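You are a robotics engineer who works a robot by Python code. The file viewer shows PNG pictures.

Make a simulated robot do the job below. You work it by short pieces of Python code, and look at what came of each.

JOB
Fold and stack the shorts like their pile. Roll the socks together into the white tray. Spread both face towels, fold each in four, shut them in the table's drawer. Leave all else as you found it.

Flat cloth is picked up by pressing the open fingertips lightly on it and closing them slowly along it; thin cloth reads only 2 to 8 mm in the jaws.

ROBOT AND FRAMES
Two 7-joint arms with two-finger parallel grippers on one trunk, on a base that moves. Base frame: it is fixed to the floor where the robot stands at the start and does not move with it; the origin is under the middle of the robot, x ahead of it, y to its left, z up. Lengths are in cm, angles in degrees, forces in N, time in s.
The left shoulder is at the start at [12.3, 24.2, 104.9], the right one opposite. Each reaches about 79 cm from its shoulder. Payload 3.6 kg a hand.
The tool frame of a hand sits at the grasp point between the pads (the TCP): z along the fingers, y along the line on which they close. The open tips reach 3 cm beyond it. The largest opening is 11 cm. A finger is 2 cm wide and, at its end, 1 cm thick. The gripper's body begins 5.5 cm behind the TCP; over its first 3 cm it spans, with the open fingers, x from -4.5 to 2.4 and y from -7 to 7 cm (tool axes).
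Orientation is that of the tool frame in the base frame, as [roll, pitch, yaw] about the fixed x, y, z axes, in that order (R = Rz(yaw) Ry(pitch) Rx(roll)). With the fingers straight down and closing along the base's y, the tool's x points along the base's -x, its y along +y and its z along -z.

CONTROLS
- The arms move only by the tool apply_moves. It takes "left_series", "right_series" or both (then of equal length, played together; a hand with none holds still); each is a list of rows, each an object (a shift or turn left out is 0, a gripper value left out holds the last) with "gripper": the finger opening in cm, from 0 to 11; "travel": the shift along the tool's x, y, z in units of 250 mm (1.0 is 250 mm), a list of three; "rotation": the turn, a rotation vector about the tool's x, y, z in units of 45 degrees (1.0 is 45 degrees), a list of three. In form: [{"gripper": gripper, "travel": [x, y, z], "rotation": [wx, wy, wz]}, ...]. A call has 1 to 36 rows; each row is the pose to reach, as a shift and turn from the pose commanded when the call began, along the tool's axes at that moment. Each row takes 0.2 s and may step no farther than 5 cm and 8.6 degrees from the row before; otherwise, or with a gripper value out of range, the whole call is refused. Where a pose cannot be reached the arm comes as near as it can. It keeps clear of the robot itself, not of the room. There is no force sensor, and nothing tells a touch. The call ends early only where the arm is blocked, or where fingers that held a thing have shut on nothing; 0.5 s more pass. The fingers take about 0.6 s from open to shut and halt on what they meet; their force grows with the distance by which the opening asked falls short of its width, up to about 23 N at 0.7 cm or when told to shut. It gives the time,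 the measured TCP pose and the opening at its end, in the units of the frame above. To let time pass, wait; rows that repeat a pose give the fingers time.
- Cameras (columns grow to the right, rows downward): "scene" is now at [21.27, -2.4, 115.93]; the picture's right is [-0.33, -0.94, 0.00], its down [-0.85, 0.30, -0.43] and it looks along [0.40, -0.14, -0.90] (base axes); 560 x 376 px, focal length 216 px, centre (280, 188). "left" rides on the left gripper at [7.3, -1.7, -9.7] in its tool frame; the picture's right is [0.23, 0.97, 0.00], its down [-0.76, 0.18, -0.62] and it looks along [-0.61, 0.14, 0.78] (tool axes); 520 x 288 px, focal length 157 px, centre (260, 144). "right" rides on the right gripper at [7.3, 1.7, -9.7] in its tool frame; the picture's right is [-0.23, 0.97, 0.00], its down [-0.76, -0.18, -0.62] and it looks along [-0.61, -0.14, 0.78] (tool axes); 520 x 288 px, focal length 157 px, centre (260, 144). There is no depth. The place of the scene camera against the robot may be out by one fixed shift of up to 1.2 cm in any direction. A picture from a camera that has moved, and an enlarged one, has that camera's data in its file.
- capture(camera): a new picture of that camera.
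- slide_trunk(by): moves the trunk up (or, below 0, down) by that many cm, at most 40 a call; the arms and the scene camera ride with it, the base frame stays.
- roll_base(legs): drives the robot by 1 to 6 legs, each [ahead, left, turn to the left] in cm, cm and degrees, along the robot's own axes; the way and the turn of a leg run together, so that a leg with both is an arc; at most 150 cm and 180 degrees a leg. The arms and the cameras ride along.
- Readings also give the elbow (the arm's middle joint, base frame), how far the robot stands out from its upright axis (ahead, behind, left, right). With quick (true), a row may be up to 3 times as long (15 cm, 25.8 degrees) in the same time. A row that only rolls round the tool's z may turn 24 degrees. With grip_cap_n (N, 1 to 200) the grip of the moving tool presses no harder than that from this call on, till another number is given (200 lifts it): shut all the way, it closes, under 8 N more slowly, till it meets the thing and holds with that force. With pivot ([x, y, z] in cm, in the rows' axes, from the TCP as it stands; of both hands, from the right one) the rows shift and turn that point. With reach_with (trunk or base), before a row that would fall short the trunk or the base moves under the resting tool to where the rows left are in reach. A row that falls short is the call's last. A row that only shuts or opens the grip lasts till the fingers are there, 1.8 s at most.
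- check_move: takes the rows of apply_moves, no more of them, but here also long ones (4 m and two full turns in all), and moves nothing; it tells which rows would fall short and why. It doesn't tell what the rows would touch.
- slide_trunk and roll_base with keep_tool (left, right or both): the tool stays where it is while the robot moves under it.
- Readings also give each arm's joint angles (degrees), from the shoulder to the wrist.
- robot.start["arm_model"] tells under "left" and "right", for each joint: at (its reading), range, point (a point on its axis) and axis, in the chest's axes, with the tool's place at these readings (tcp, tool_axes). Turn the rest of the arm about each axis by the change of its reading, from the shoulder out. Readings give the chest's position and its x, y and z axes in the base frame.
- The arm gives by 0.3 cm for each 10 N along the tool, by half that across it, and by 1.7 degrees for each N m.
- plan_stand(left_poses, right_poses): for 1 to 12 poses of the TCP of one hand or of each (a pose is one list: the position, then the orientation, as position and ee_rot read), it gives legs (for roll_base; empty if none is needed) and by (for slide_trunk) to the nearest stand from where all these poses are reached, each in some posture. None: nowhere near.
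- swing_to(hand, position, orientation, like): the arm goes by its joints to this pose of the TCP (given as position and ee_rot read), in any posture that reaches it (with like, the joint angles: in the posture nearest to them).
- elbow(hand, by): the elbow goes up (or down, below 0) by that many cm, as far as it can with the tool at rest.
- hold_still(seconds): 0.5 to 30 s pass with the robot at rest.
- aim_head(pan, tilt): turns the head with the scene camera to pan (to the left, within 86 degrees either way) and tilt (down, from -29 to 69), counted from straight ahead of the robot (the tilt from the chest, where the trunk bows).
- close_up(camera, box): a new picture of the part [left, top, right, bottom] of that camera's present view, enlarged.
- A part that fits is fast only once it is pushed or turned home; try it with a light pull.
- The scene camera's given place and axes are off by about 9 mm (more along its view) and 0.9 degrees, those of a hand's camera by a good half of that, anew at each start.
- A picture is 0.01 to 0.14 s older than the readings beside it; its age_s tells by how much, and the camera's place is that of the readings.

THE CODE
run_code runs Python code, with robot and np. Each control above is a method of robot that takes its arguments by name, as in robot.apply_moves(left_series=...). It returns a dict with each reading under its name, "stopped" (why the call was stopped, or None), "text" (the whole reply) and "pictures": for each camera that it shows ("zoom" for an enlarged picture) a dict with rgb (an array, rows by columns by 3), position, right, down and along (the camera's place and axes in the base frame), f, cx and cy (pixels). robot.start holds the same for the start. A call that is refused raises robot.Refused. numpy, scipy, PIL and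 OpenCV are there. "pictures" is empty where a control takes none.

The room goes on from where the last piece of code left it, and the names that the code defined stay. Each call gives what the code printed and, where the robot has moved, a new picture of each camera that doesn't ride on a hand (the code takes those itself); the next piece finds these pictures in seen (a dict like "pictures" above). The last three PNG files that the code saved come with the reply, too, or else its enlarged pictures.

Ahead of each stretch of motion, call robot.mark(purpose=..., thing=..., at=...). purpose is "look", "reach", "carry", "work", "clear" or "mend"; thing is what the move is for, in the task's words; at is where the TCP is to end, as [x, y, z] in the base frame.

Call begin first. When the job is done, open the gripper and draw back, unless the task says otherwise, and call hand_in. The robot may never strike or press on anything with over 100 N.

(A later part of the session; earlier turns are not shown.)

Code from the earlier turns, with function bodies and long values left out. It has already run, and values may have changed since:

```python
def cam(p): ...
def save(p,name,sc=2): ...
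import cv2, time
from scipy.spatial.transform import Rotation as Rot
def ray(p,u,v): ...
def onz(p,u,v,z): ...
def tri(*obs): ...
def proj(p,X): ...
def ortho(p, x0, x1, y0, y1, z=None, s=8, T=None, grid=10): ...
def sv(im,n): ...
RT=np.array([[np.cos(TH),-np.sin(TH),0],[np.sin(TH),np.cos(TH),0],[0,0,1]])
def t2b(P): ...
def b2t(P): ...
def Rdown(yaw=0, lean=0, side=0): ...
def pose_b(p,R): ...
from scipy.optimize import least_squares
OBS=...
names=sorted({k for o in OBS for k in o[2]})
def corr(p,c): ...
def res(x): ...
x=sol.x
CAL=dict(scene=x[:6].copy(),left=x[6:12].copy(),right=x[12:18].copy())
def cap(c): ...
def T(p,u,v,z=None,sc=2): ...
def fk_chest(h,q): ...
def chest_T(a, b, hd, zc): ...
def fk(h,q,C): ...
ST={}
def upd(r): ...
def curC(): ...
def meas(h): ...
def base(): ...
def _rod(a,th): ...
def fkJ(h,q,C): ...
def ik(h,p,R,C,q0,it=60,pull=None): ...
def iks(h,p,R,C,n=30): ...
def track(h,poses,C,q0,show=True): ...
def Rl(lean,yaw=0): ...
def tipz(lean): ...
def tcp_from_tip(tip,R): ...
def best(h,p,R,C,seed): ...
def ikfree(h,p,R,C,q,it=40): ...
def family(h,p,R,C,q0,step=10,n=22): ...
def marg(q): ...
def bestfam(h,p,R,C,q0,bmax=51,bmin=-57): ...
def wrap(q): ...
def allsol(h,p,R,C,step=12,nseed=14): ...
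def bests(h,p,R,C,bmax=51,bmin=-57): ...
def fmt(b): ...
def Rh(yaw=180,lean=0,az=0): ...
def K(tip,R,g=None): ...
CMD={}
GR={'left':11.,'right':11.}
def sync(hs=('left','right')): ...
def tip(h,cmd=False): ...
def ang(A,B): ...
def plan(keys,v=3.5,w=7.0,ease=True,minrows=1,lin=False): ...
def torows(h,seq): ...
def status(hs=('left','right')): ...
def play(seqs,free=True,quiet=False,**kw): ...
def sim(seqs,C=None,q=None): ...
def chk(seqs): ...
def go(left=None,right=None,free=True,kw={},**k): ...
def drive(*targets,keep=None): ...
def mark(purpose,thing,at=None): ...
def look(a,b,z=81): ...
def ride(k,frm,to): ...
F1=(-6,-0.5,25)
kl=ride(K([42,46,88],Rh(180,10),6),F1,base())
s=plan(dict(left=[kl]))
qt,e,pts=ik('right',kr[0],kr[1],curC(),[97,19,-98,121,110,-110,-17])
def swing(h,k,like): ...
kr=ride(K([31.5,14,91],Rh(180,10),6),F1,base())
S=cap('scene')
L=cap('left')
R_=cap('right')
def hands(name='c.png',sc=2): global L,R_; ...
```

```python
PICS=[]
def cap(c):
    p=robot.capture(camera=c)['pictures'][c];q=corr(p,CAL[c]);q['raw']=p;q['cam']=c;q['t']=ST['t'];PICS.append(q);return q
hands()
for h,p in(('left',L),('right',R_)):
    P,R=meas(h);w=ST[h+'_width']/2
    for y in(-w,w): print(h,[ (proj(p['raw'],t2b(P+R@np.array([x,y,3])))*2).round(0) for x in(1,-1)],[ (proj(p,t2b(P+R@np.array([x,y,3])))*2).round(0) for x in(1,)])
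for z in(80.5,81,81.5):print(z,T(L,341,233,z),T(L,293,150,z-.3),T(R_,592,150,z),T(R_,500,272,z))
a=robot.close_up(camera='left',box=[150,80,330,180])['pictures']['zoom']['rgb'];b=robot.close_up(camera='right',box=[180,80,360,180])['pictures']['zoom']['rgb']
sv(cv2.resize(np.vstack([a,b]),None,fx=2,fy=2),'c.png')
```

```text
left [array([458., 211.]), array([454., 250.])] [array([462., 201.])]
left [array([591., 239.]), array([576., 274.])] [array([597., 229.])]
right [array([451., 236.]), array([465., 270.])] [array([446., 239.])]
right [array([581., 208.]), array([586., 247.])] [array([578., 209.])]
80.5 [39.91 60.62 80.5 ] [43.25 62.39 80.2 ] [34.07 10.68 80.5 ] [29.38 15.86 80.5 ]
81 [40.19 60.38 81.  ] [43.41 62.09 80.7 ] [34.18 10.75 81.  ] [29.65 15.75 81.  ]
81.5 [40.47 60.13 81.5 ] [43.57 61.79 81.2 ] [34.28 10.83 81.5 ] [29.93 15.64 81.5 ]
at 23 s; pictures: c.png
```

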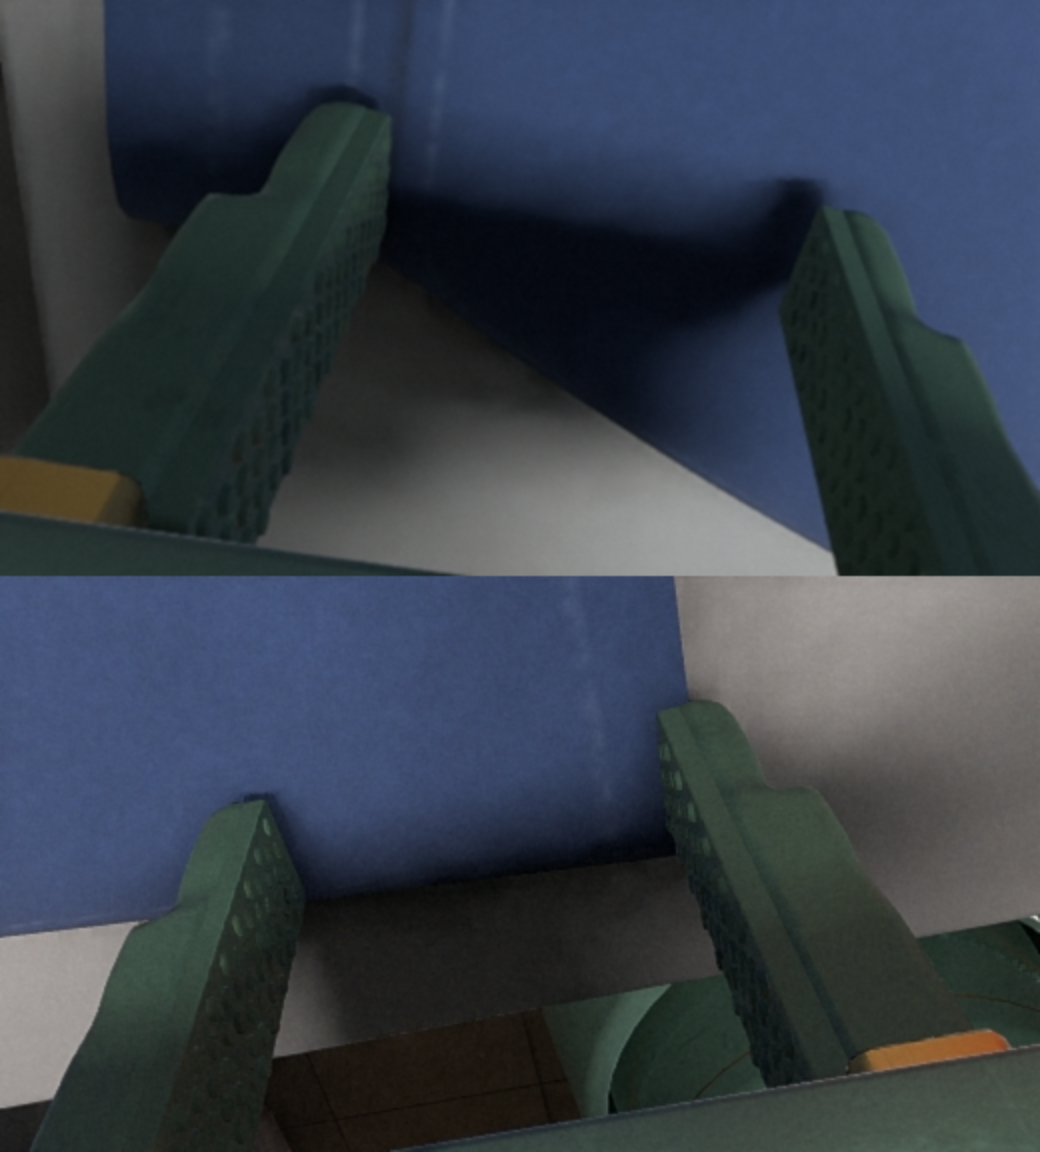

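```python
def toolcam(p,h):
    P,R=meas(h);P=t2b(P);R=RT@R
    return dict(position=R.T@(np.array(p['position'])-P),right=R.T@np.array(p['right']),down=R.T@np.array(p['down']),along=R.T@np.array(p['along']),f=p['f'],cx=p['cx'],cy=p['cy'])
TC=dict(l=toolcam(L['raw'],'left'),r=toolcam(R_['raw'],'right'));print(TC)
FT=[('l',11.02,[(185,93.5),(185.5,113),(318.5,123),(310.5,138.5)]),('l',6.09,[(217.5,99.9),(216.6,122.5),(292.6,116.1),(285.2,134.1)]),
('r',5.98,[(226.4,118.8),(232.8,135.8),(293.9,103.7),(294.7,123.3)]),('r',11.02,[(201,125.5),(209,140.5),(324,97),(323.5,114)])]
SC=dict(l=[(180,375),(348,394),(674,432),(782,445)],r=[(281,429),(375,414),(647,374),(779,354)])
Sraw=robot.capture(camera='scene')['pictures']['scene']
OBS2=OBS+[('s',Sraw,dict(wN=(443,269),s1L=(772,571),s1R=(853,579),s2L=(901,657),s2R=(996,669),hFo=(836,224))),('l',L['raw'],dict(wN=(341,233)))]
def res2(x):
    C=dict(s=x[:6],l=x[6:12],r=x[12:18]);zt=x[18];g=x[19:26];P=dict(zip(names,x[26:].reshape(-1,3)))
    e=[]
    for k,p,d in OBS2:
        q=corr(p,C[k])
        for n,uv in d.items():
            dd=P[n]-q['position'];sg=np.hypot(0.6,(0.0 if k=='s' else 0.3)*p['f']/np.linalg.norm(dd))
            e+=list((proj(q,P[n])-np.array(uv)/2)/sg)
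    for k,w,uv in FT:
        q=corr(TC[k],C[k]);X=[[sx*g[0],sy*(w/2+g[1]),g[2]] for sy in(-1,1) for sx in(1,-1)]
        e+=list(((proj(q,X)-np.array(uv))/0.7).ravel())
    for k in 'lr':
        q=corr(TC[k],C[k]);X=[[g[3],y,g[4]] for y in(-g[5],-g[6],g[6],g[5])]
        e+=list(((proj(q,X)-np.array(SC[k])/2)/0.7).ravel())
    e+=[(g[0]-1)/.15,g[1]/.1,(g[2]-3)/.1,(g[3]-2.4)/.3]
    e+=list(C['s'][:3]/np.array([.5,.5,.9]))+list(C['s'][3:]/.6)
    for k in 'lr': e+=list(C[k][:3]/np.array([.4,.4,.7]))+list(C[k][3:]/.5)
    for n in names:
        if n[0]!='p': e.append((P[n][2]-zt-(0 if n[0]=='t' else 0.3))/0.1)
    return np.array(e)
sol2=least_squares(res2,np.r_[x[:19],[1,0,3,2.4,-4.5,5,3],x[19:]],loss='soft_l1')
y=sol2.x;print(y[:18].reshape(3,6),y[18],y[19:26],np.sqrt(np.mean(sol2.fun**2)),np.abs(sol2.fun).max())
for n,p in zip(names,y[26:].reshape(-1,3)):print(n,b2t(p))
CAL=dict(scene=y[:6].copy(),left=y[6:12].copy(),right=y[12:18].copy())
hands();print(T(L,341,233),T(L,293,150,80.2),T(R_,592,150),T(R_,500,272))
```

```text
{'l': {'position': array([ 7.3 , -1.76, -9.67]), 'right': array([0.23, 0.97, 0.  ]), 'down': array([-0.76,  0.18, -0.62]), 'along': array([-0.61,  0.14,  0.78]), 'f': 157.2, 'cx': 260.0, 'cy': 144.0}, 'r': {'position': array([ 7.22,  1.73, -9.8 ]), 'right': array([-0.23,  0.97,  0.  ]), 'down': array([-0.76, -0.18, -0.62]), 'along': array([-0.61, -0.14,  0.78]), 'f': 157.2, 'cx': 260.0, 'cy': 144.0}}
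[[-0.54 -0.56 -0.34  0.03 -0.73 -0.29]
 [ 0.55  0.04  1.3  -0.48  0.05  0.37]
 [-0.31 -0.07  0.44  0.05  0.56  0.8 ]] 80.21698829689704 [ 0.93  0.02  3.    2.34 -6.25  4.5   2.47] 0.8626837400887504 3.9387066109617717
hFi [63.88 10.56 80.49]
hFo [92.03 10.94 80.53]
hNi [56.76 10.49 80.53]
hNo [29.08 10.4  80.54]
pFR [ 28.75 -57.39  82.52]
pWL [ 54.82 -29.13  82.41]
pWR [ 55.22 -48.11  82.41]
s1L [29.39 -2.25 80.49]
s1R [33.46 -9.06 80.52]
s2L [ 29.41 -14.59  80.49]
s2R [ 33.56 -21.55  80.53]
tFR [ 26.27 -65.29  80.21]
wN [40.79 58.46 80.54]
[40.28 59.14 80.5 ] [43.32 60.78 80.2 ] [34.02 11.03 80.5 ] [29.36 16.17 80.5 ]
at 23 s; pictures: c.png
```

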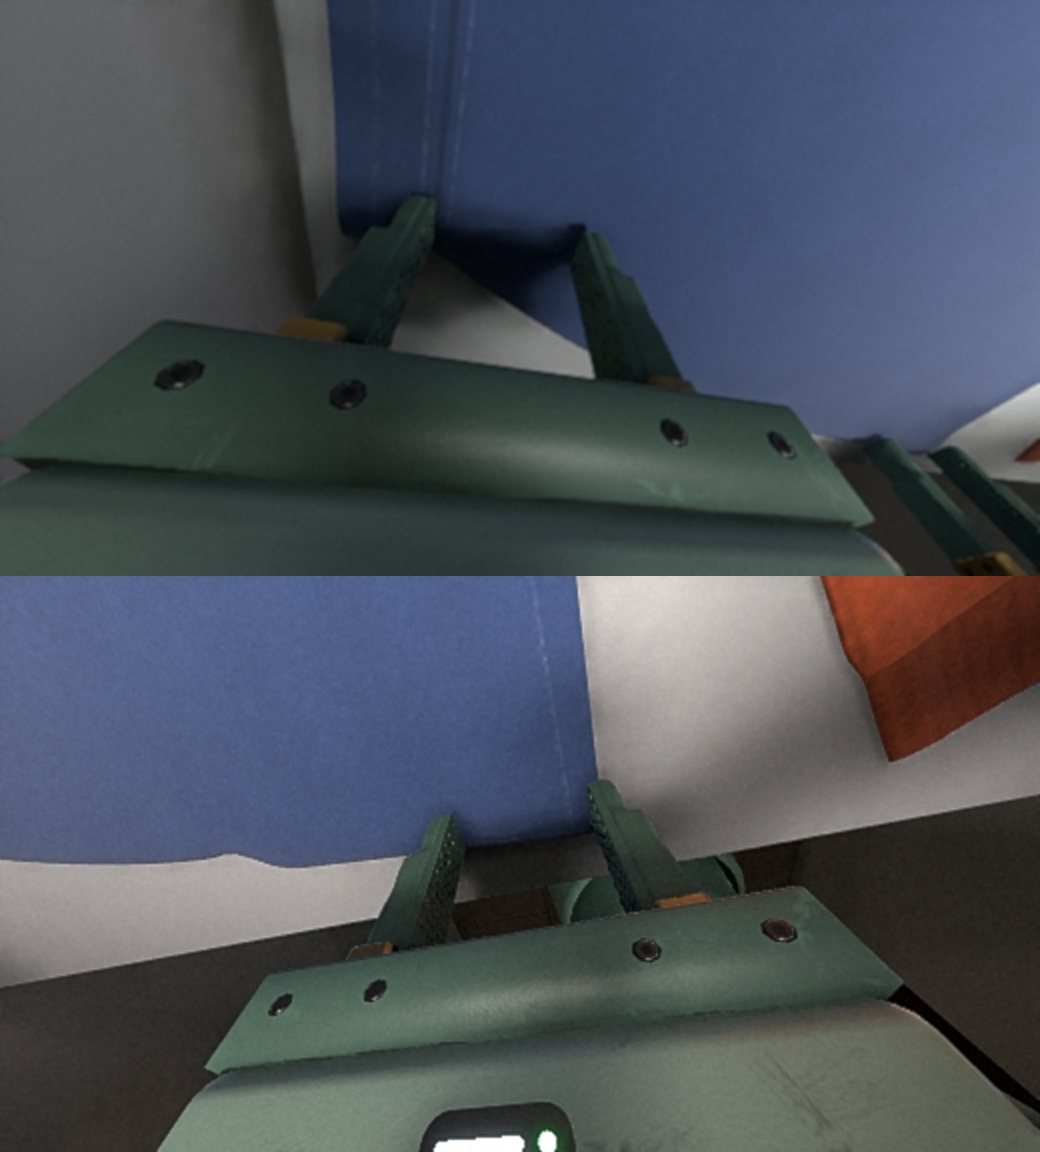

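```python
go(left=[K([42.0,52.5,80.8],Rh(180,5)),K([42.0,52.5,80.1],Rh(180,5))],right=[K([31,15.4,80.9],Rh(180,5)),K([31,15.4,80.1],Rh(180,5))],v=[1,0.5],free=False,lin=True)
```

```text
rows 4 t 24.2
  left tip [42.01 52.47 80.11] d [ 0.01 -0.03  0.01] dR0.2 w 6.09 elb [ 12.  47. 109.] q [87, 27, -92, 47, -118, 85, -29]
  right tip [31.04 15.42 80.35] d [0.04 0.04 0.25] dR0.3 w 5.98 elb [ 41. -11. 107.] q [85, 14, -99, 106, 100, -103, -28]
at 24 s; pictures: scene
```

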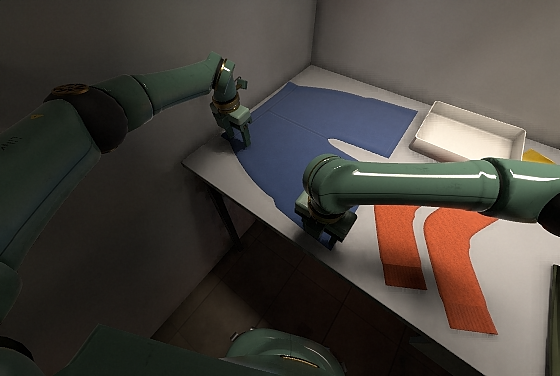

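```python
go(left=[K([42.0,52.5,79.6],Rh(180,5))],v=0.5,free=False,ease=False)
```

```text
rows 1 t 24.9
  left tip [42.02 52.48 79.91] d [ 0.02 -0.04  0.31] dR0.5 w 5.81 elb [ 12.  47. 109.] q [87, 27, -92, 47, -118, 85, -29]
at 25 s; pictures: scene
```

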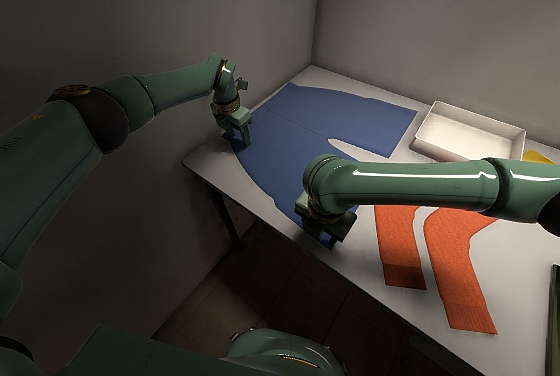

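```python
def close(hs,step=0.75,to=0,dz=0,**kw):
    n=int(np.ceil(max(GR[h]-to for h in hs)/step))
    seqs={h:[(CMD[h][0]+np.array([0,0,dz*(i+1)/n]),CMD[h][1],GR[h]+(to-GR[h])*(i+1)/n) for i in range(n)] for h in hs}
    for h in hs: seqs[h].append(seqs[h][-1])
    return play(seqs,free=False,**kw)
close(['left','right'])
hands()
```

```text
rows 9 t 33.2
  left tip [42.08 52.4  79.91] d [ 0.08 -0.1   0.31] dR0.3 w 0.99 elb [ 12.  47. 109.] q [87, 27, -92, 46, -118, 85, -30]
  right tip [30.98 15.42 80.36] d [-0.01  0.01  0.26] dR0.3 w 0.75 elb [ 41. -11. 107.] q [85, 14, -99, 107, 100, -102, -28]
at 33 s; pictures: scene, c.png
```

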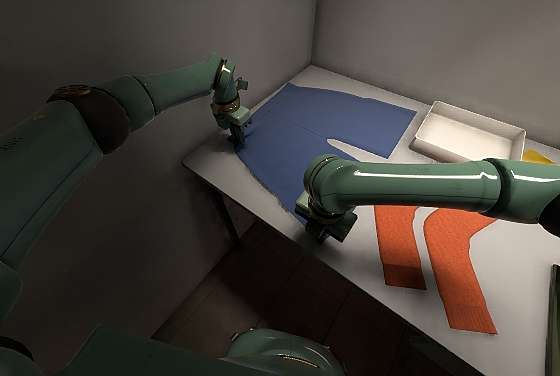

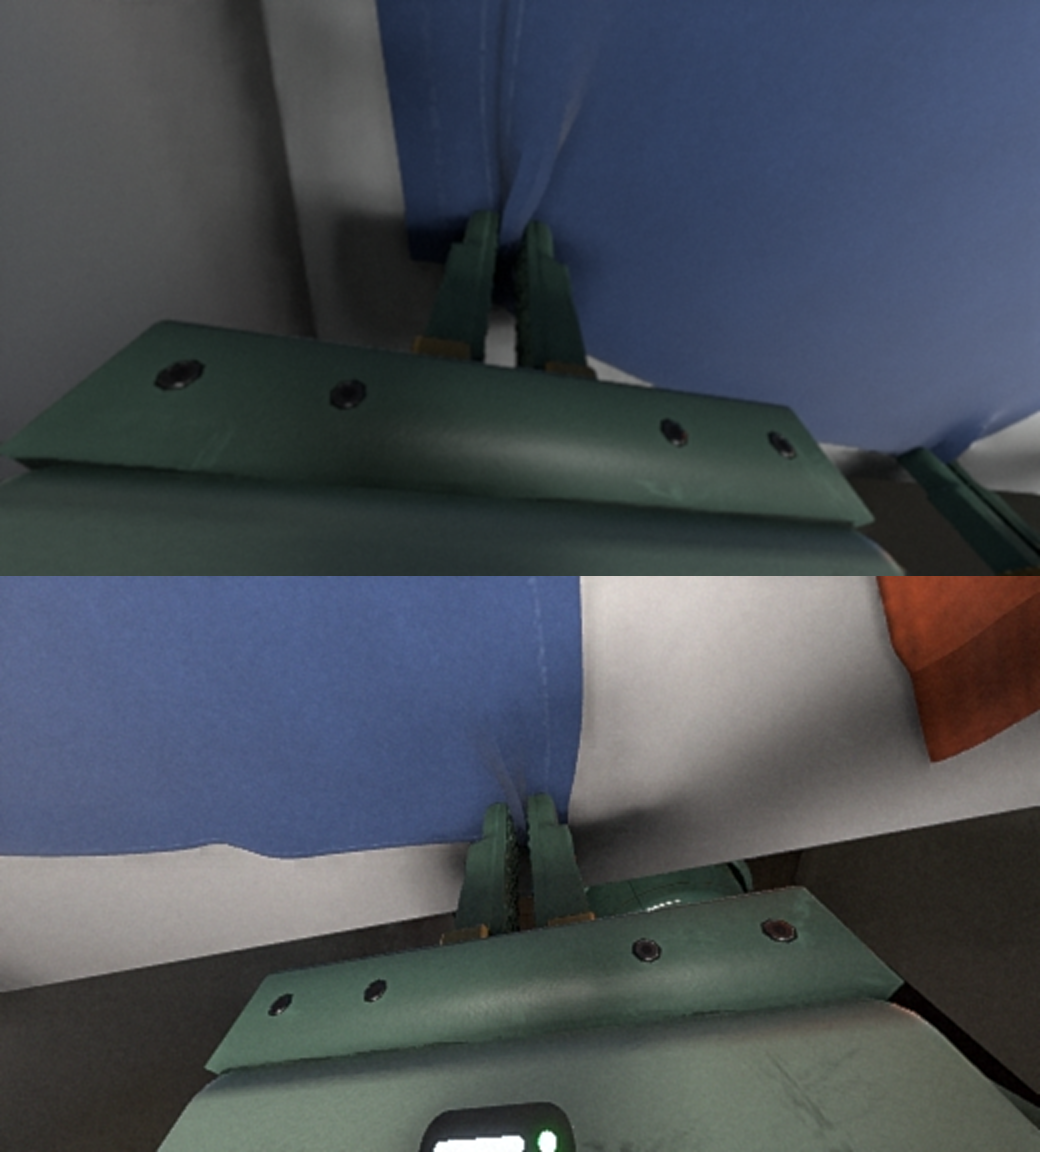

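```python
mark('work','shorts',[44,51.5,91])
go(left=[K([42.2,52.2,82],Rh(180,5)),K([44,51.5,88],Rh(180,5))],right=[K([31.3,15.8,83],Rh(180,5)),K([35,16,93],Rh(180,5))],v=[1.5,2.5])
hands();S=cap('scene');save(S,'a.png')
```

```text
rows 8 t 35.4
  left tip [43.97 51.46 87.93] d [-0.03 -0.04 -0.07] dR0.2 w 0.99 elb [ 14.  47. 113.] q [96, 25, -93, 47, -117, 94, -31]
  right tip [35.03 15.98 93.05] d [ 0.05 -0.01  0.05] dR0.4 w 0.37 elb [ 42. -12. 116.] q [101, 17, -92, 106, 122, -110, -31]
at 36 s; pictures: scene, c.png, a.png
```

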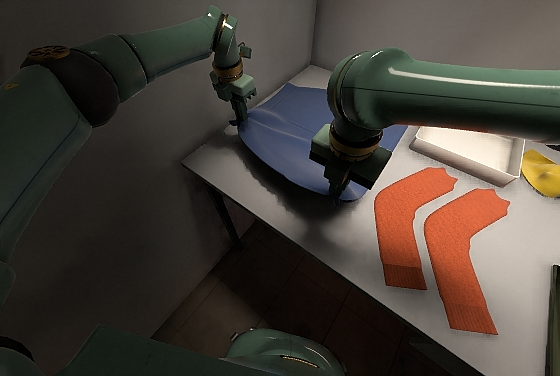

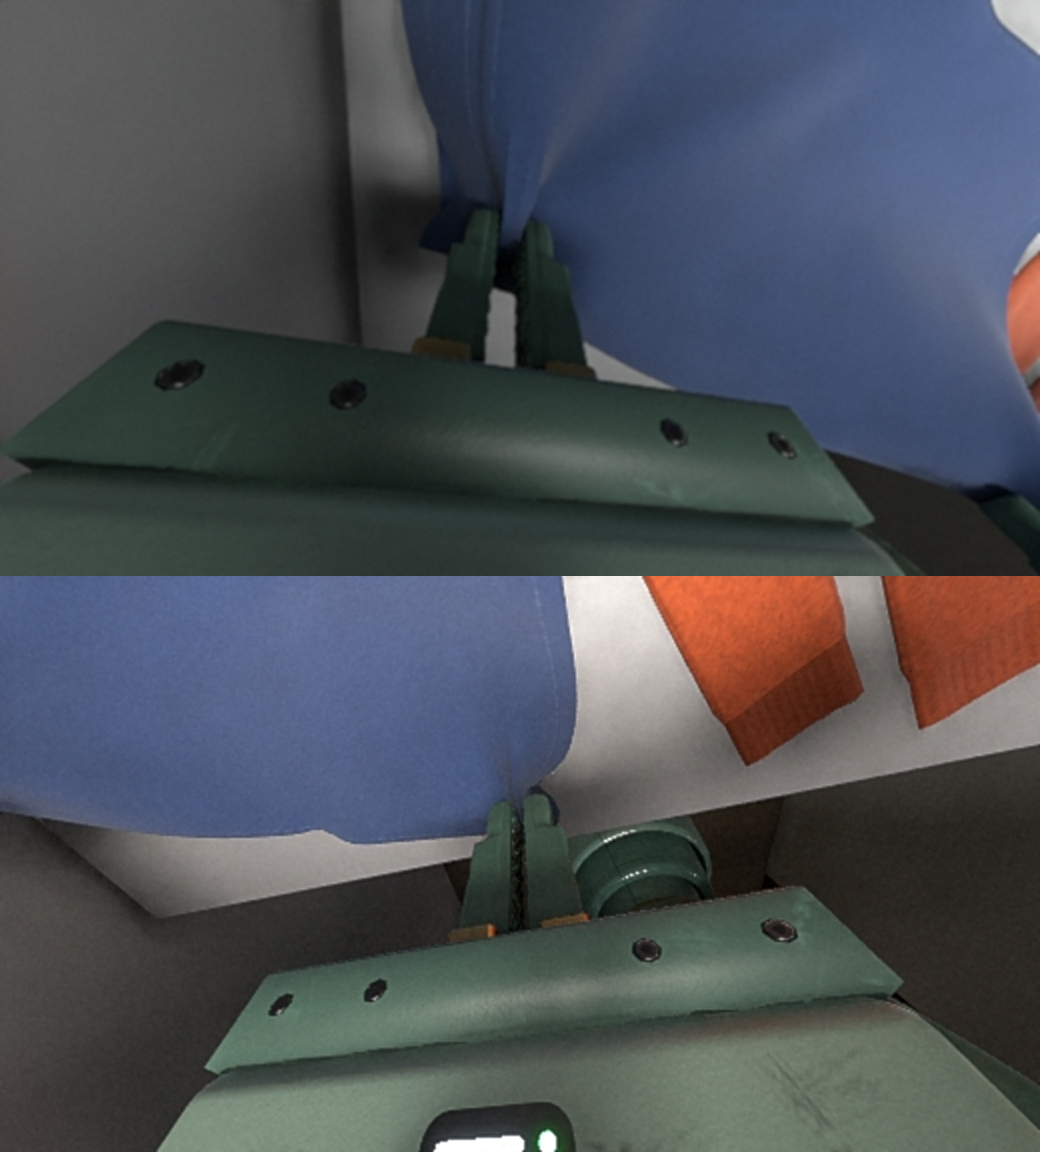

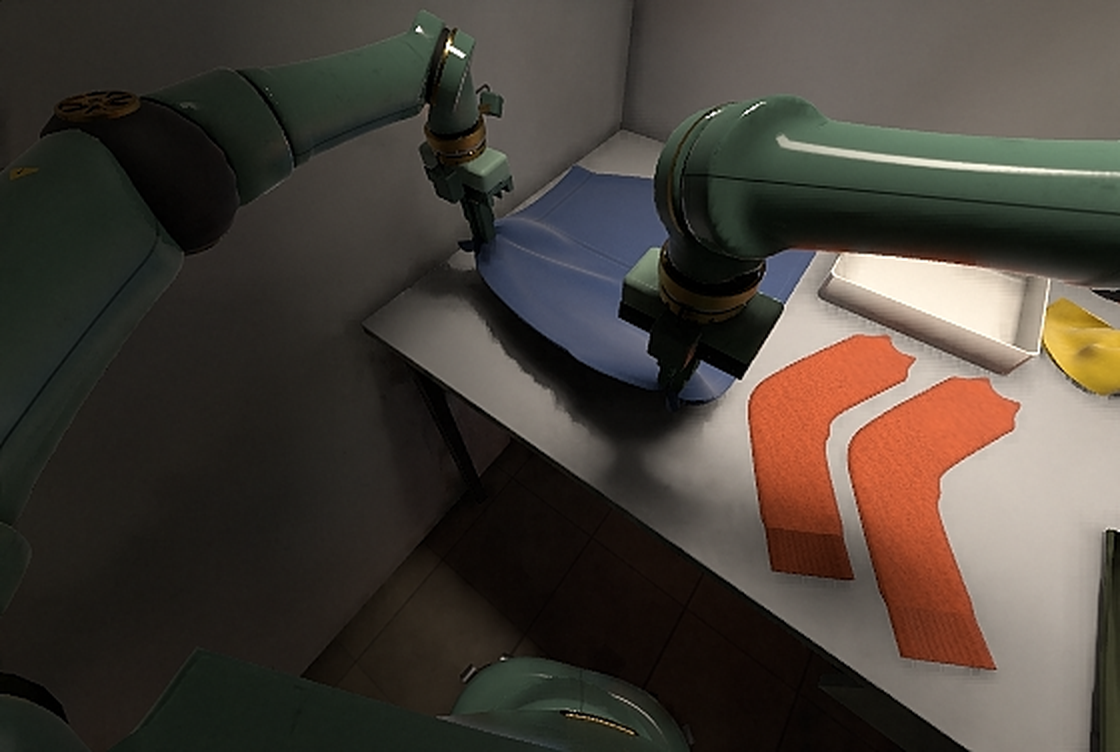

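```python
def zoom(c,box):
    p=robot.close_up(camera=c,box=[float(b) for b in box])['pictures']['zoom'];q=corr(p,CAL[c]);q['raw']=p;return q
def zh(name='c.png'):
    a=zoom('left',[180,75,340,164])['rgb'];b=zoom('right',[180,75,340,164])['rgb']
    im=np.vstack([a,b]).astype(float)/255
    sv(cv2.resize((im**0.7*255).astype(np.uint8),None,fx=2,fy=2,interpolation=cv2.INTER_CUBIC),name)
zh()
```

```text
at 36 s; pictures: c.png
```

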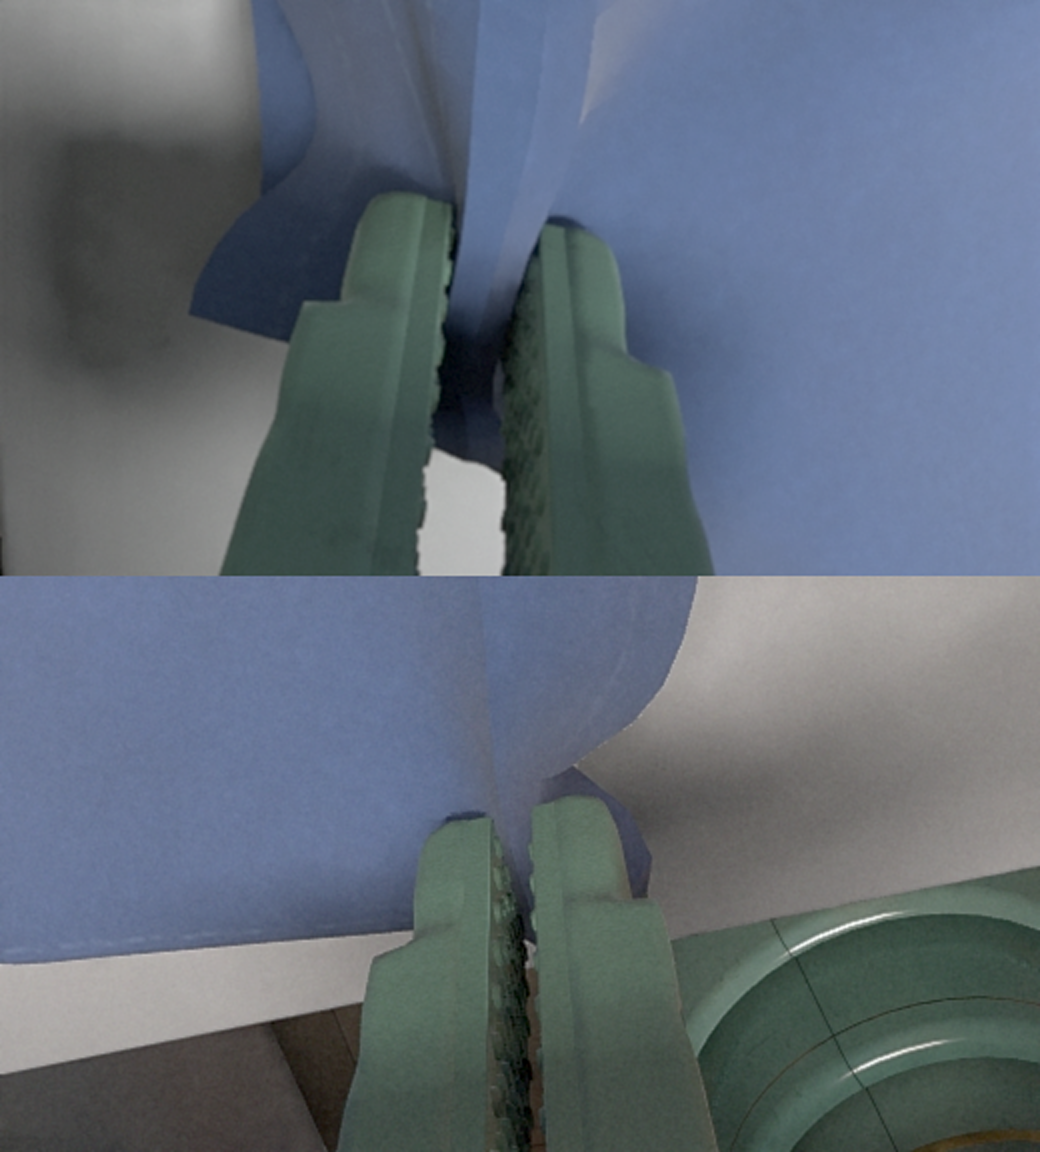

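```python
mark('work','shorts',[22,51,91])
b0=base();drive((b0[0]-22,b0[1]-0.3,b0[2]));status()
hands();S=cap('scene');save(S,'a.png');sv(ortho(S,15,105,-20,70,z=80.5,s=9,T=t2b),'b.png')
```

```text
base [-27.88  -1.05  24.8 ] None [76.0, 30.0, 41.0, 35.0]
  left tip [21.77 51.07 87.94] d [0. 0. 0.] dR0.0 w 0.99 elb [ -9.  47. 113.] q [96, 25, -93, 47, -117, 94, -31]
  right tip [12.87 15.6  92.99] d [0. 0. 0.] dR0.0 w 0.37 elb [ 20. -12. 116.] q [101, 17, -92, 106, 122, -110, -31]
at 38 s; pictures: scene, c.png, a.png, b.png
```

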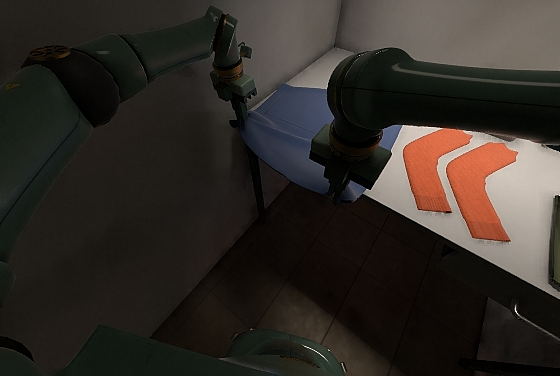

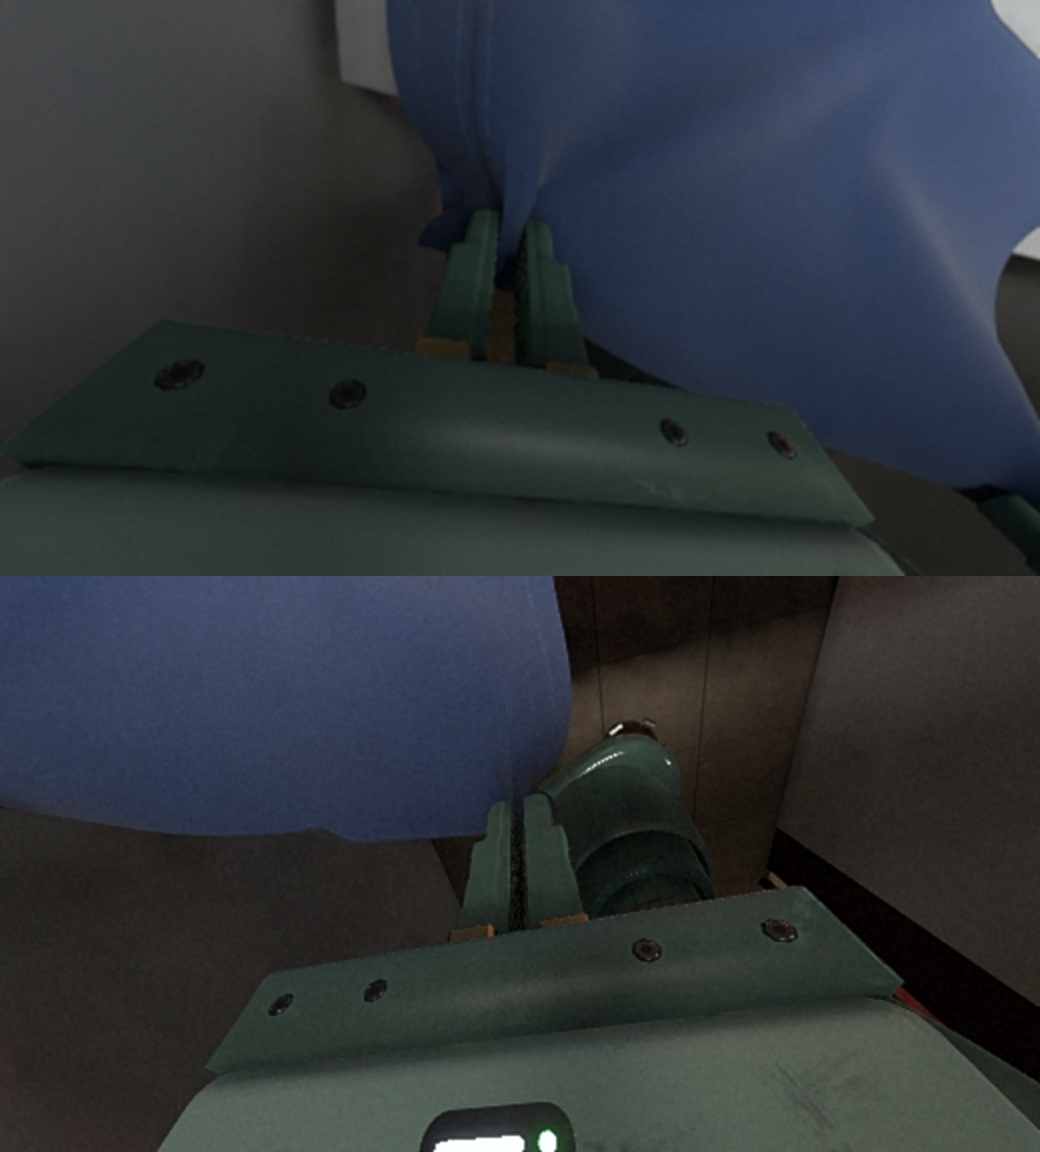

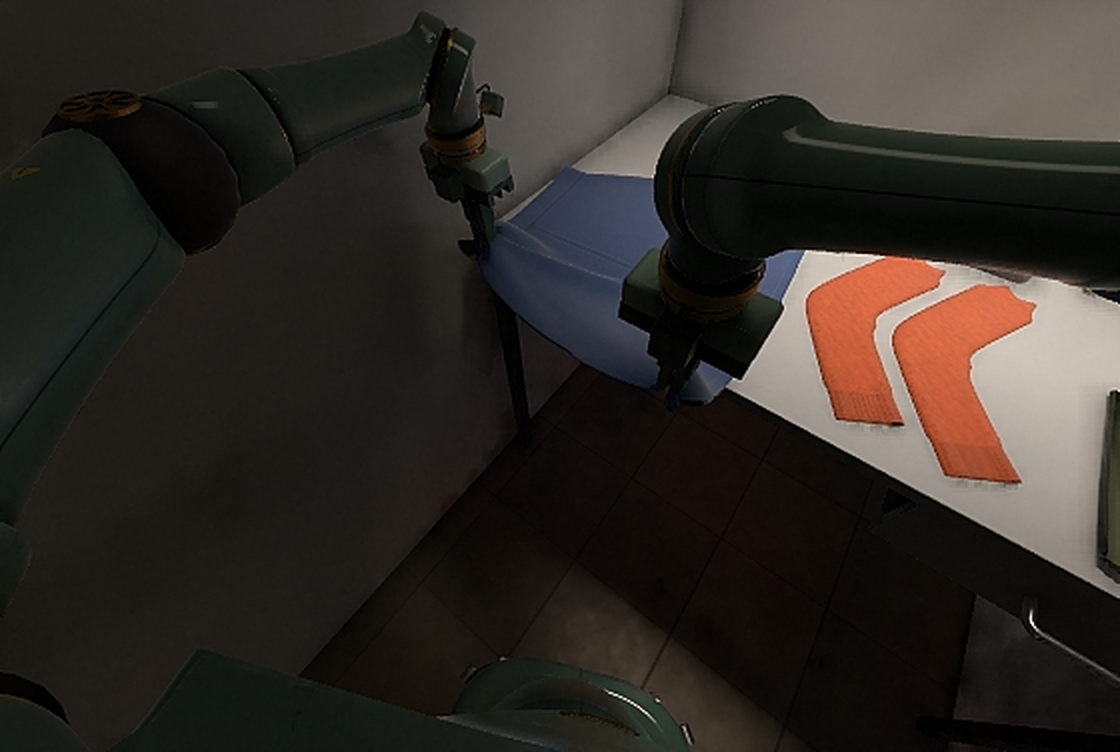

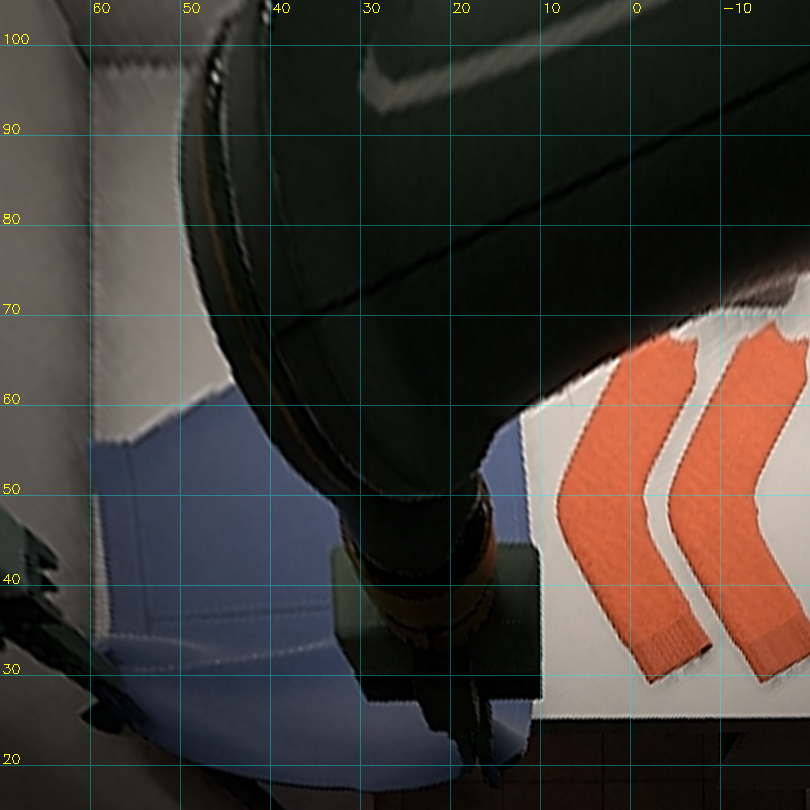

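```python
keep=dict(CMD);b0=base()
s1=plan(dict(left=[K([21.8,51,90.5],Rh(180,5))],right=[K([21,16,99],Rh(180,3))]),v=2.5);sim(s1)
q1={h:track(h,[(x[0],x[1]) for x in s1[h]],curC(),ST[h+'_joint angles'],False)[-1][0] for h in s1}
for Fz in [(10,1,24.8),(11,2,24.8)]:
    print(Fz)
    for h in s1: CMD[h]=(s1[h][-1][0]+np.array([24,0.7,0]),s1[h][-1][1])
    q2={}
    for h in s1:
        q=q1[h]
        for u in np.linspace(0,1,8):
            bb=np.array([b0[0]+24,b0[1]+.7,b0[2]])*(1-u)+np.array(Fz)*u
            q,e,pts=ik(h,CMD[h][0],CMD[h][1],chest_T(*bb,115.6),q)
        q2[h]=q;print(h,q.round(0),e,pts[3])
    s2=plan(dict(left=[K([54,53,83],Rh(180,-15))],right=[K([68,17.4,83],Rh(180,-12))]),v=2.5);sim(s2,chest_T(*Fz,115.6),q2)
CMD.update(keep)
```

```text
left 0 [22. 51. 91.] [  96.   25.  -93.   47. -117.   95.  -32.] err0.0 elb [ -9.  47. 113.]
   left 1 [22. 51. 92.] [  97.   25.  -93.   47. -117.   95.  -32.] err0.0 elb [ -9.  47. 113.]
   left 2 [22. 51. 92.] [  97.   25.  -93.   47. -117.   96.  -32.] err0.0 elb [ -9.  47. 114.]
   left 3 [22. 51. 93.] [  98.   25.  -94.   48. -117.   96.  -32.] err0.0 elb [ -9.  47. 114.]
   left 4 [22. 51. 93.] [  99.   26.  -94.   48. -117.   97.  -32.] err0.0 elb [ -9.  47. 114.]
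   left 5 [22. 51. 93.] [  99.   26.  -94.   48. -117.   97.  -32.] err0.0 elb [ -9.  47. 114.]
   left max elbow b 47 min 47, minz 113 maxerr 0.0 minmarg 45
   right 0 [13. 16. 97.] [ 102.   17.  -91.  104.  123. -111.  -32.] err0.0 elb [ 20. -12. 116.]
   right 1 [15. 16. 98.] [ 102.   18.  -90.  102.  125. -112.  -35.] err0.0 elb [ 20. -12. 116.]
   right 2 [17. 16. 99.] [ 103.   18.  -89.   98.  127. -113.  -38.] err0.0 elb [ 20. -13. 117.]
   right 3 [ 19.  16. 100.] [ 104.   18.  -88.   94.  129. -115.  -41.] err0.0 elb [ 20. -13. 118.]
   right 4 [ 20.  16. 101.] [ 105.   18.  -87.   91.  130. -116.  -44.] err0.0 elb [ 20. -13. 118.]
   right 5 [ 21.  16. 102.] [ 106.   18.  -87.   89.  131. -117.  -45.] err0.0 elb [ 20. -13. 118.]
   right max elbow b -12 min -13, minz 116 maxerr 0.0 minmarg 33
(10, 1, 24.8)
left [  99.   56.  -94.   96. -122.   97.  -14.] 0.00017860744105833404 [ 15.46  56.69 114.69]
right [ 111.   14.  -90.  112.  134. -109.  -22.] 0.00015060087885089527 [ 57.2   -8.99 121.28]
   left 0 [46. 52. 93.] [  99.   55.  -94.   95. -122.   97.  -14.] err0.0 elb [ 16.  57. 115.]
   left 2 [47. 52. 92.] [  99.   50.  -95.   88. -121.   99.  -17.] err0.0 elb [ 18.  56. 114.]
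   left 4 [49. 52. 91.] [  98.   44.  -97.   79. -121.  101.  -21.] err0.0 elb [ 21.  55. 114.]
   left 6 [51. 52. 89.] [  97.   38.  -99.   70. -120.  103.  -25.] err0.0 elb [ 24.  53. 114.]
   left 8 [52. 53. 88.] [  96.   31. -101.   58. -119.  105.  -31.] err0.0 elb [ 27.  51. 113.]
   left 10 [54. 53. 87.] [  95.   23. -103.   43. -117.  108.  -40.] err0.0 elb [ 30.  47. 112.]
   left 12 [55. 53. 86.] [  93.   15. -105.   27. -117.  110.  -48.] err0.0 elb [ 33.  44. 111.]
   left max elbow b 57 min 44, minz 111 maxerr 0.0 minmarg 25
   right 0 [ 46.  17. 101.] [ 110.   15.  -90.  112.  133. -109.  -23.] err0.0 elb [ 57.  -9. 121.]
   right 2 [49. 17. 99.] [ 104.   18.  -90.  106.  130. -110.  -31.] err0.0 elb [ 58. -11. 118.]
   right 4 [54. 17. 96.] [  99.   20.  -88.   98.  127. -110.  -41.] err0.0 elb [ 58. -12. 115.]
   right 6 [58. 17. 93.] [  94.   20.  -87.   88.  125. -110.  -51.] err0.0 elb [ 58. -12. 112.]
   right 8 [62. 17. 90.] [  90.   18.  -85.   76.  123. -110.  -62.] err0.0 elb [ 58. -11. 110.]
   right 10 [66. 17. 88.] [  87.   13.  -82.   59.  122. -111.  -75.] err0.0 elb [ 57.  -9. 108.]
   right 12 [69. 17. 86.] [  86.    8.  -80.   44.  121. -111.  -84.] err0.0 elb [ 56.  -6. 108.]
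   right max elbow b -6 min -12, minz 108 maxerr 0.0 minmarg 31
(11, 2, 24.8)
left [  99.   57.  -94.  100. -122.   97.  -11.] 0.0001874506903331107 [ 15.69  57.89 114.69]
right [ 112.   15.  -90.  116.  134. -109.  -20.] 0.0002043190093145651 [ 58.26  -8.41 121.58]
   left 0 [46. 52. 93.] [  99.   56.  -94.   99. -122.   97.  -12.] err0.0 elb [ 16.  58. 115.]
   left 2 [47. 52. 92.] [  99.   51.  -95.   92. -122.   99.  -14.] err0.0 elb [ 19.  57. 114.]
   left 4 [49. 52. 91.] [  98.   46.  -97.   84. -121.  101.  -18.] err0.0 elb [ 21.  56. 114.]
   left 6 [51. 52. 89.] [  97.   40.  -99.   75. -120.  103.  -22.] err0.0 elb [ 24.  54. 114.]
   left 8 [52. 53. 88.] [  97.   34. -101.   64. -119.  105.  -27.] err0.0 elb [ 27.  53. 113.]
   left 10 [54. 53. 87.] [  95.   26. -103.   51. -118.  107.  -35.] err0.0 elb [ 30.  50. 112.]
   left 12 [55. 53. 86.] [  94.   20. -105.   40. -117.  109.  -41.] err0.0 elb [ 32.  47. 111.]
   left max elbow b 58 min 47, minz 111 maxerr 0.0 minmarg 38
   right 0 [ 46.  17. 101.] [ 111.   16.  -90.  115.  133. -109.  -21.] err0.0 elb [ 59.  -9. 121.]
   right 2 [49. 17. 99.] [ 105.   19.  -90.  110.  130. -109.  -29.] err0.0 elb [ 59. -10. 118.]
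   right 4 [54. 17. 96.] [  99.   21.  -89.  102.  127. -110.  -39.] err0.0 elb [ 60. -12. 115.]
   right 6 [58. 17. 93.] [  94.   22.  -87.   93.  125. -110.  -49.] err0.0 elb [ 59. -12. 112.]
   right 8 [62. 17. 90.] [  90.   20.  -85.   81.  123. -110.  -60.] err0.0 elb [ 59. -11. 110.]
   right 10 [66. 17. 88.] [  86.   16.  -83.   65.  122. -110.  -72.] err0.0 elb [ 58.  -9. 108.]
   right 12 [69. 17. 86.] [  85.   12.  -81.   52.  121. -110.  -80.] err0.0 elb [ 58.  -7. 108.]
   right max elbow b -7 min -12, minz 108 maxerr 0.0 minmarg 29
at 38 s; pictures: none, as the robot has not moved
```

```python
mark('work','shorts',[49,51,93.5])
play(s1)
b0=base();drive((b0[0]+26,b0[1]+0.6,b0[2]));status()
hands();S=cap('scene');save(S,'a.png');sv(ortho(S,15,105,-20,70,z=80.5,s=9,T=t2b),'b.png')
```

```text
rows 6 t 39.7
  left tip [21.79 51.02 90.55] d [-0.01  0.03  0.05] dR0.1 w 0.99 elb [ -9.  47. 114.] q [99, 26, -94, 48, -117, 97, -32]
  right tip [20.94 16.01 99.  ] d [-0.07  0.01  0.  ] dR0.3 w 0.37 elb [ 20. -13. 118.] q [106, 18, -88, 90, 131, -116, -45]
base [-2.04 -0.53 24.9 ] None [76.0, 31.0, 41.0, 37.0]
  left tip [47.65 51.64 90.53] d [0. 0. 0.] dR0.0 w 0.99 elb [ 17.  47. 114.] q [99, 26, -94, 48, -117, 97, -32]
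  right tip [46.85 16.68 98.98] d [0. 0. 0.] dR0.0 w 0.37 elb [ 46. -12. 118.] q [106, 18, -87, 90, 131, -116, -45]
at 44 s; pictures: scene, c.png, a.png, b.png
```

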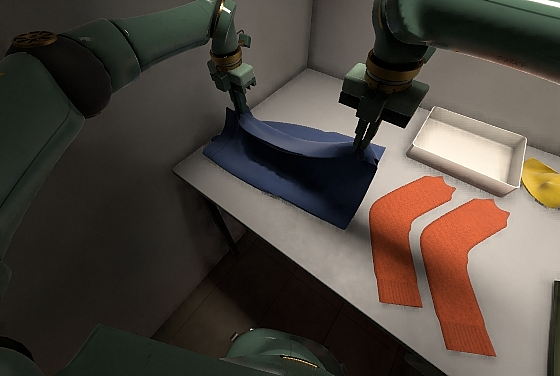

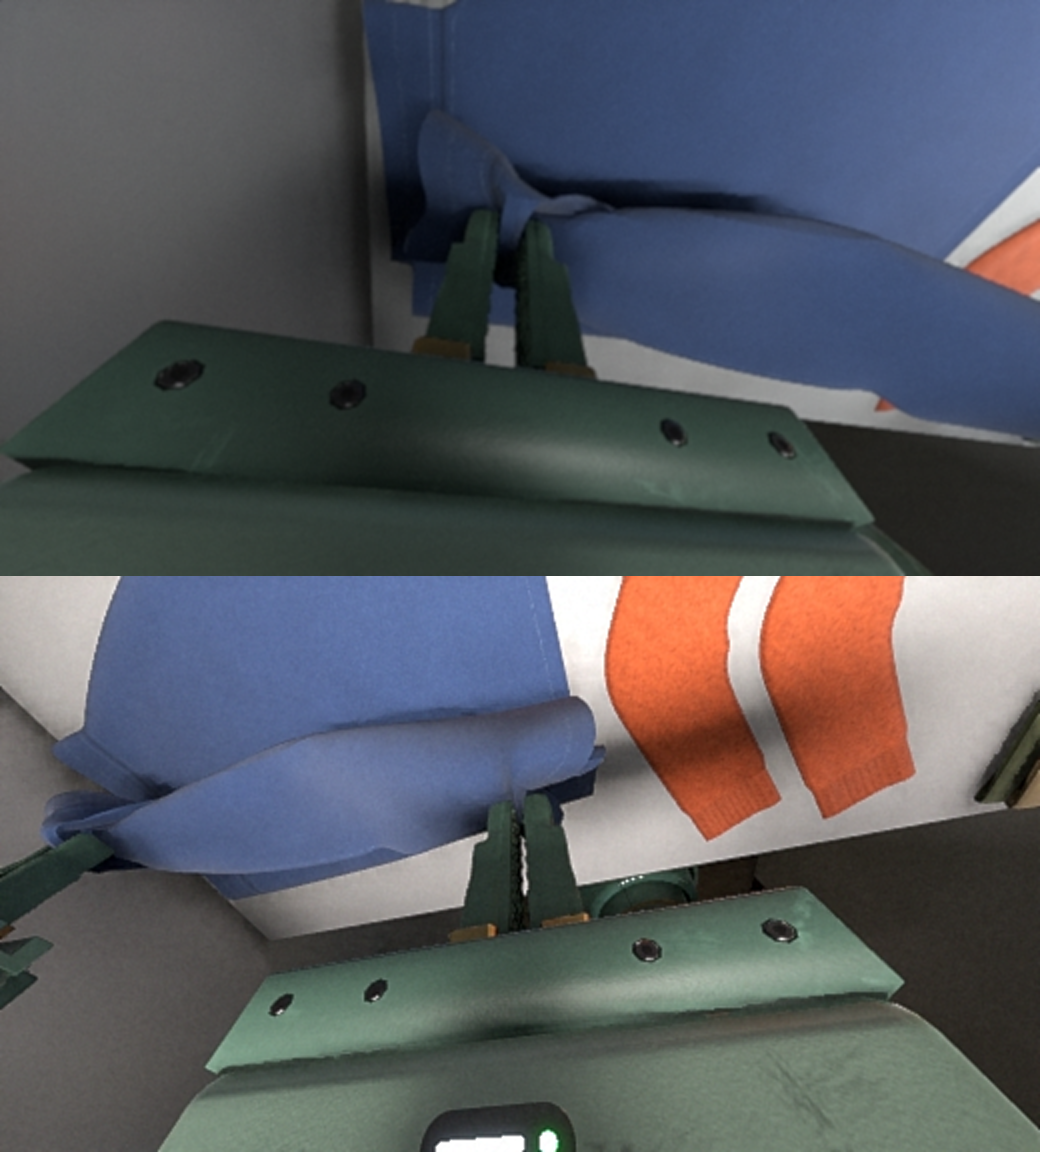

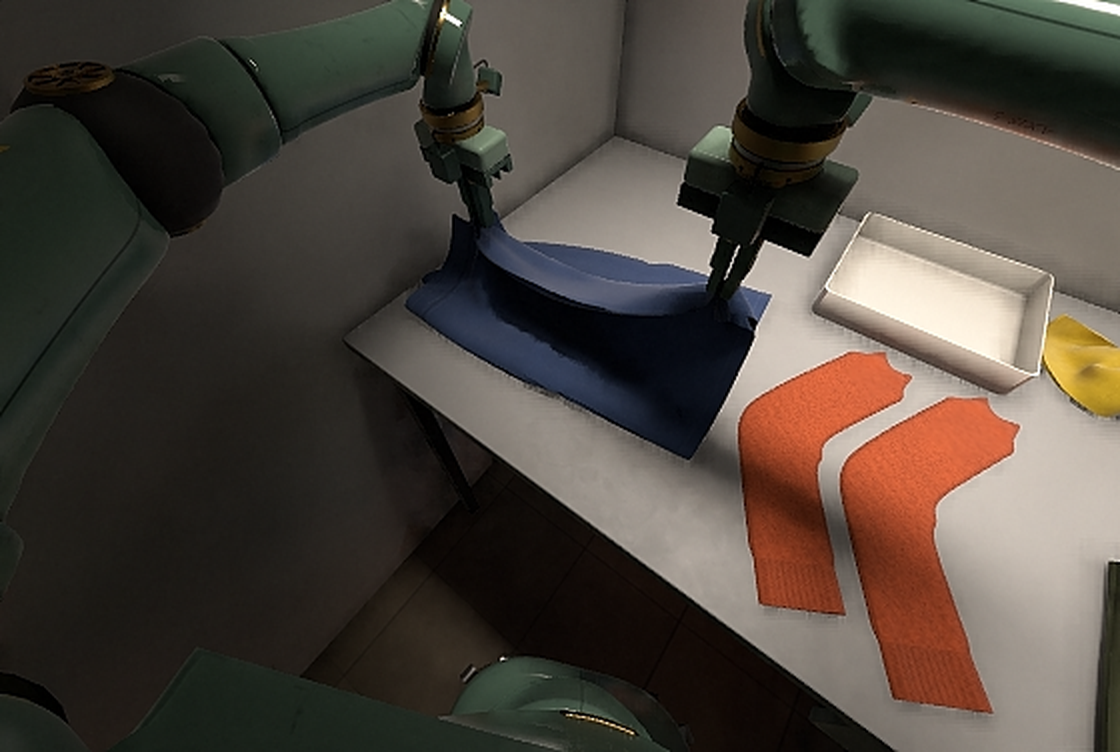

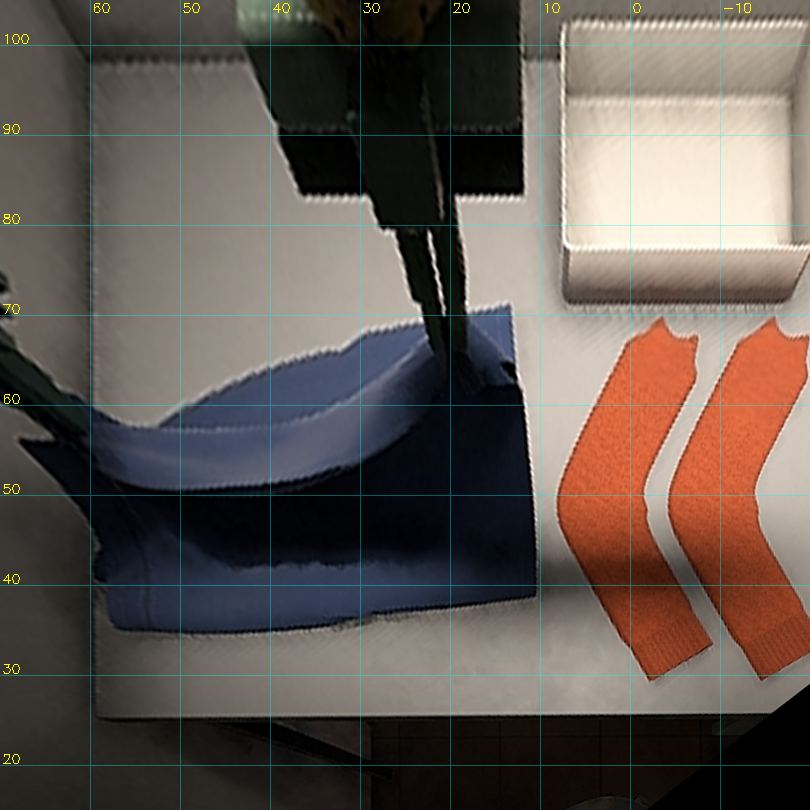

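```python
mark('work','shorts',[51.3,52.7,87.5])
b0=base();drive((b0[0]+6,b0[1],b0[2]),keep='both');status()
s2=plan(dict(left=[K([49.5,52.2,88.5],Rh(180,2)),K([51.3,52.7,84.5],Rh(180,-3))],right=[K([57,17,93.5],Rh(180,0)),K([65,17.4,84.5],Rh(180,-4))]),v=2.5);chk(s2)
play(s2)
hands();S=cap('scene');save(S,'a.png');sv(ortho(S,15,105,-20,70,z=81,s=9,T=t2b),'b.png')
```

```text
base [ 3.73 -0.04 25.  ] None [70.0, 31.0, 49.0, 36.0]
  left tip [47.69 51.67 90.53] d [0. 0. 0.] dR0.0 w 0.99 elb [ 17.  52. 115.] q [99, 40, -94, 72, -119, 97, -22]
  right tip [46.88 16.74 98.95] d [0. 0. 0.] dR0.0 w 0.37 elb [ 52. -12. 120.] q [108, 17, -89, 100, 132, -113, -35]
every row is in reach
rows 12 t 49.2
  left tip [51.27 52.64 84.47] d [-0.06 -0.07 -0.03] dR0.4 w 0.99 elb [ 24.  46. 112.] q [94, 21, -98, 38, -116, 98, -38]
  right tip [64.96 17.43 84.46] d [-0.03  0.02 -0.04] dR0.1 w 0.41 elb [ 49.  -6. 109.] q [88, 6, -80, 40, 113, -107, -87]
at 49 s; pictures: scene, c.png, a.png, b.png
```

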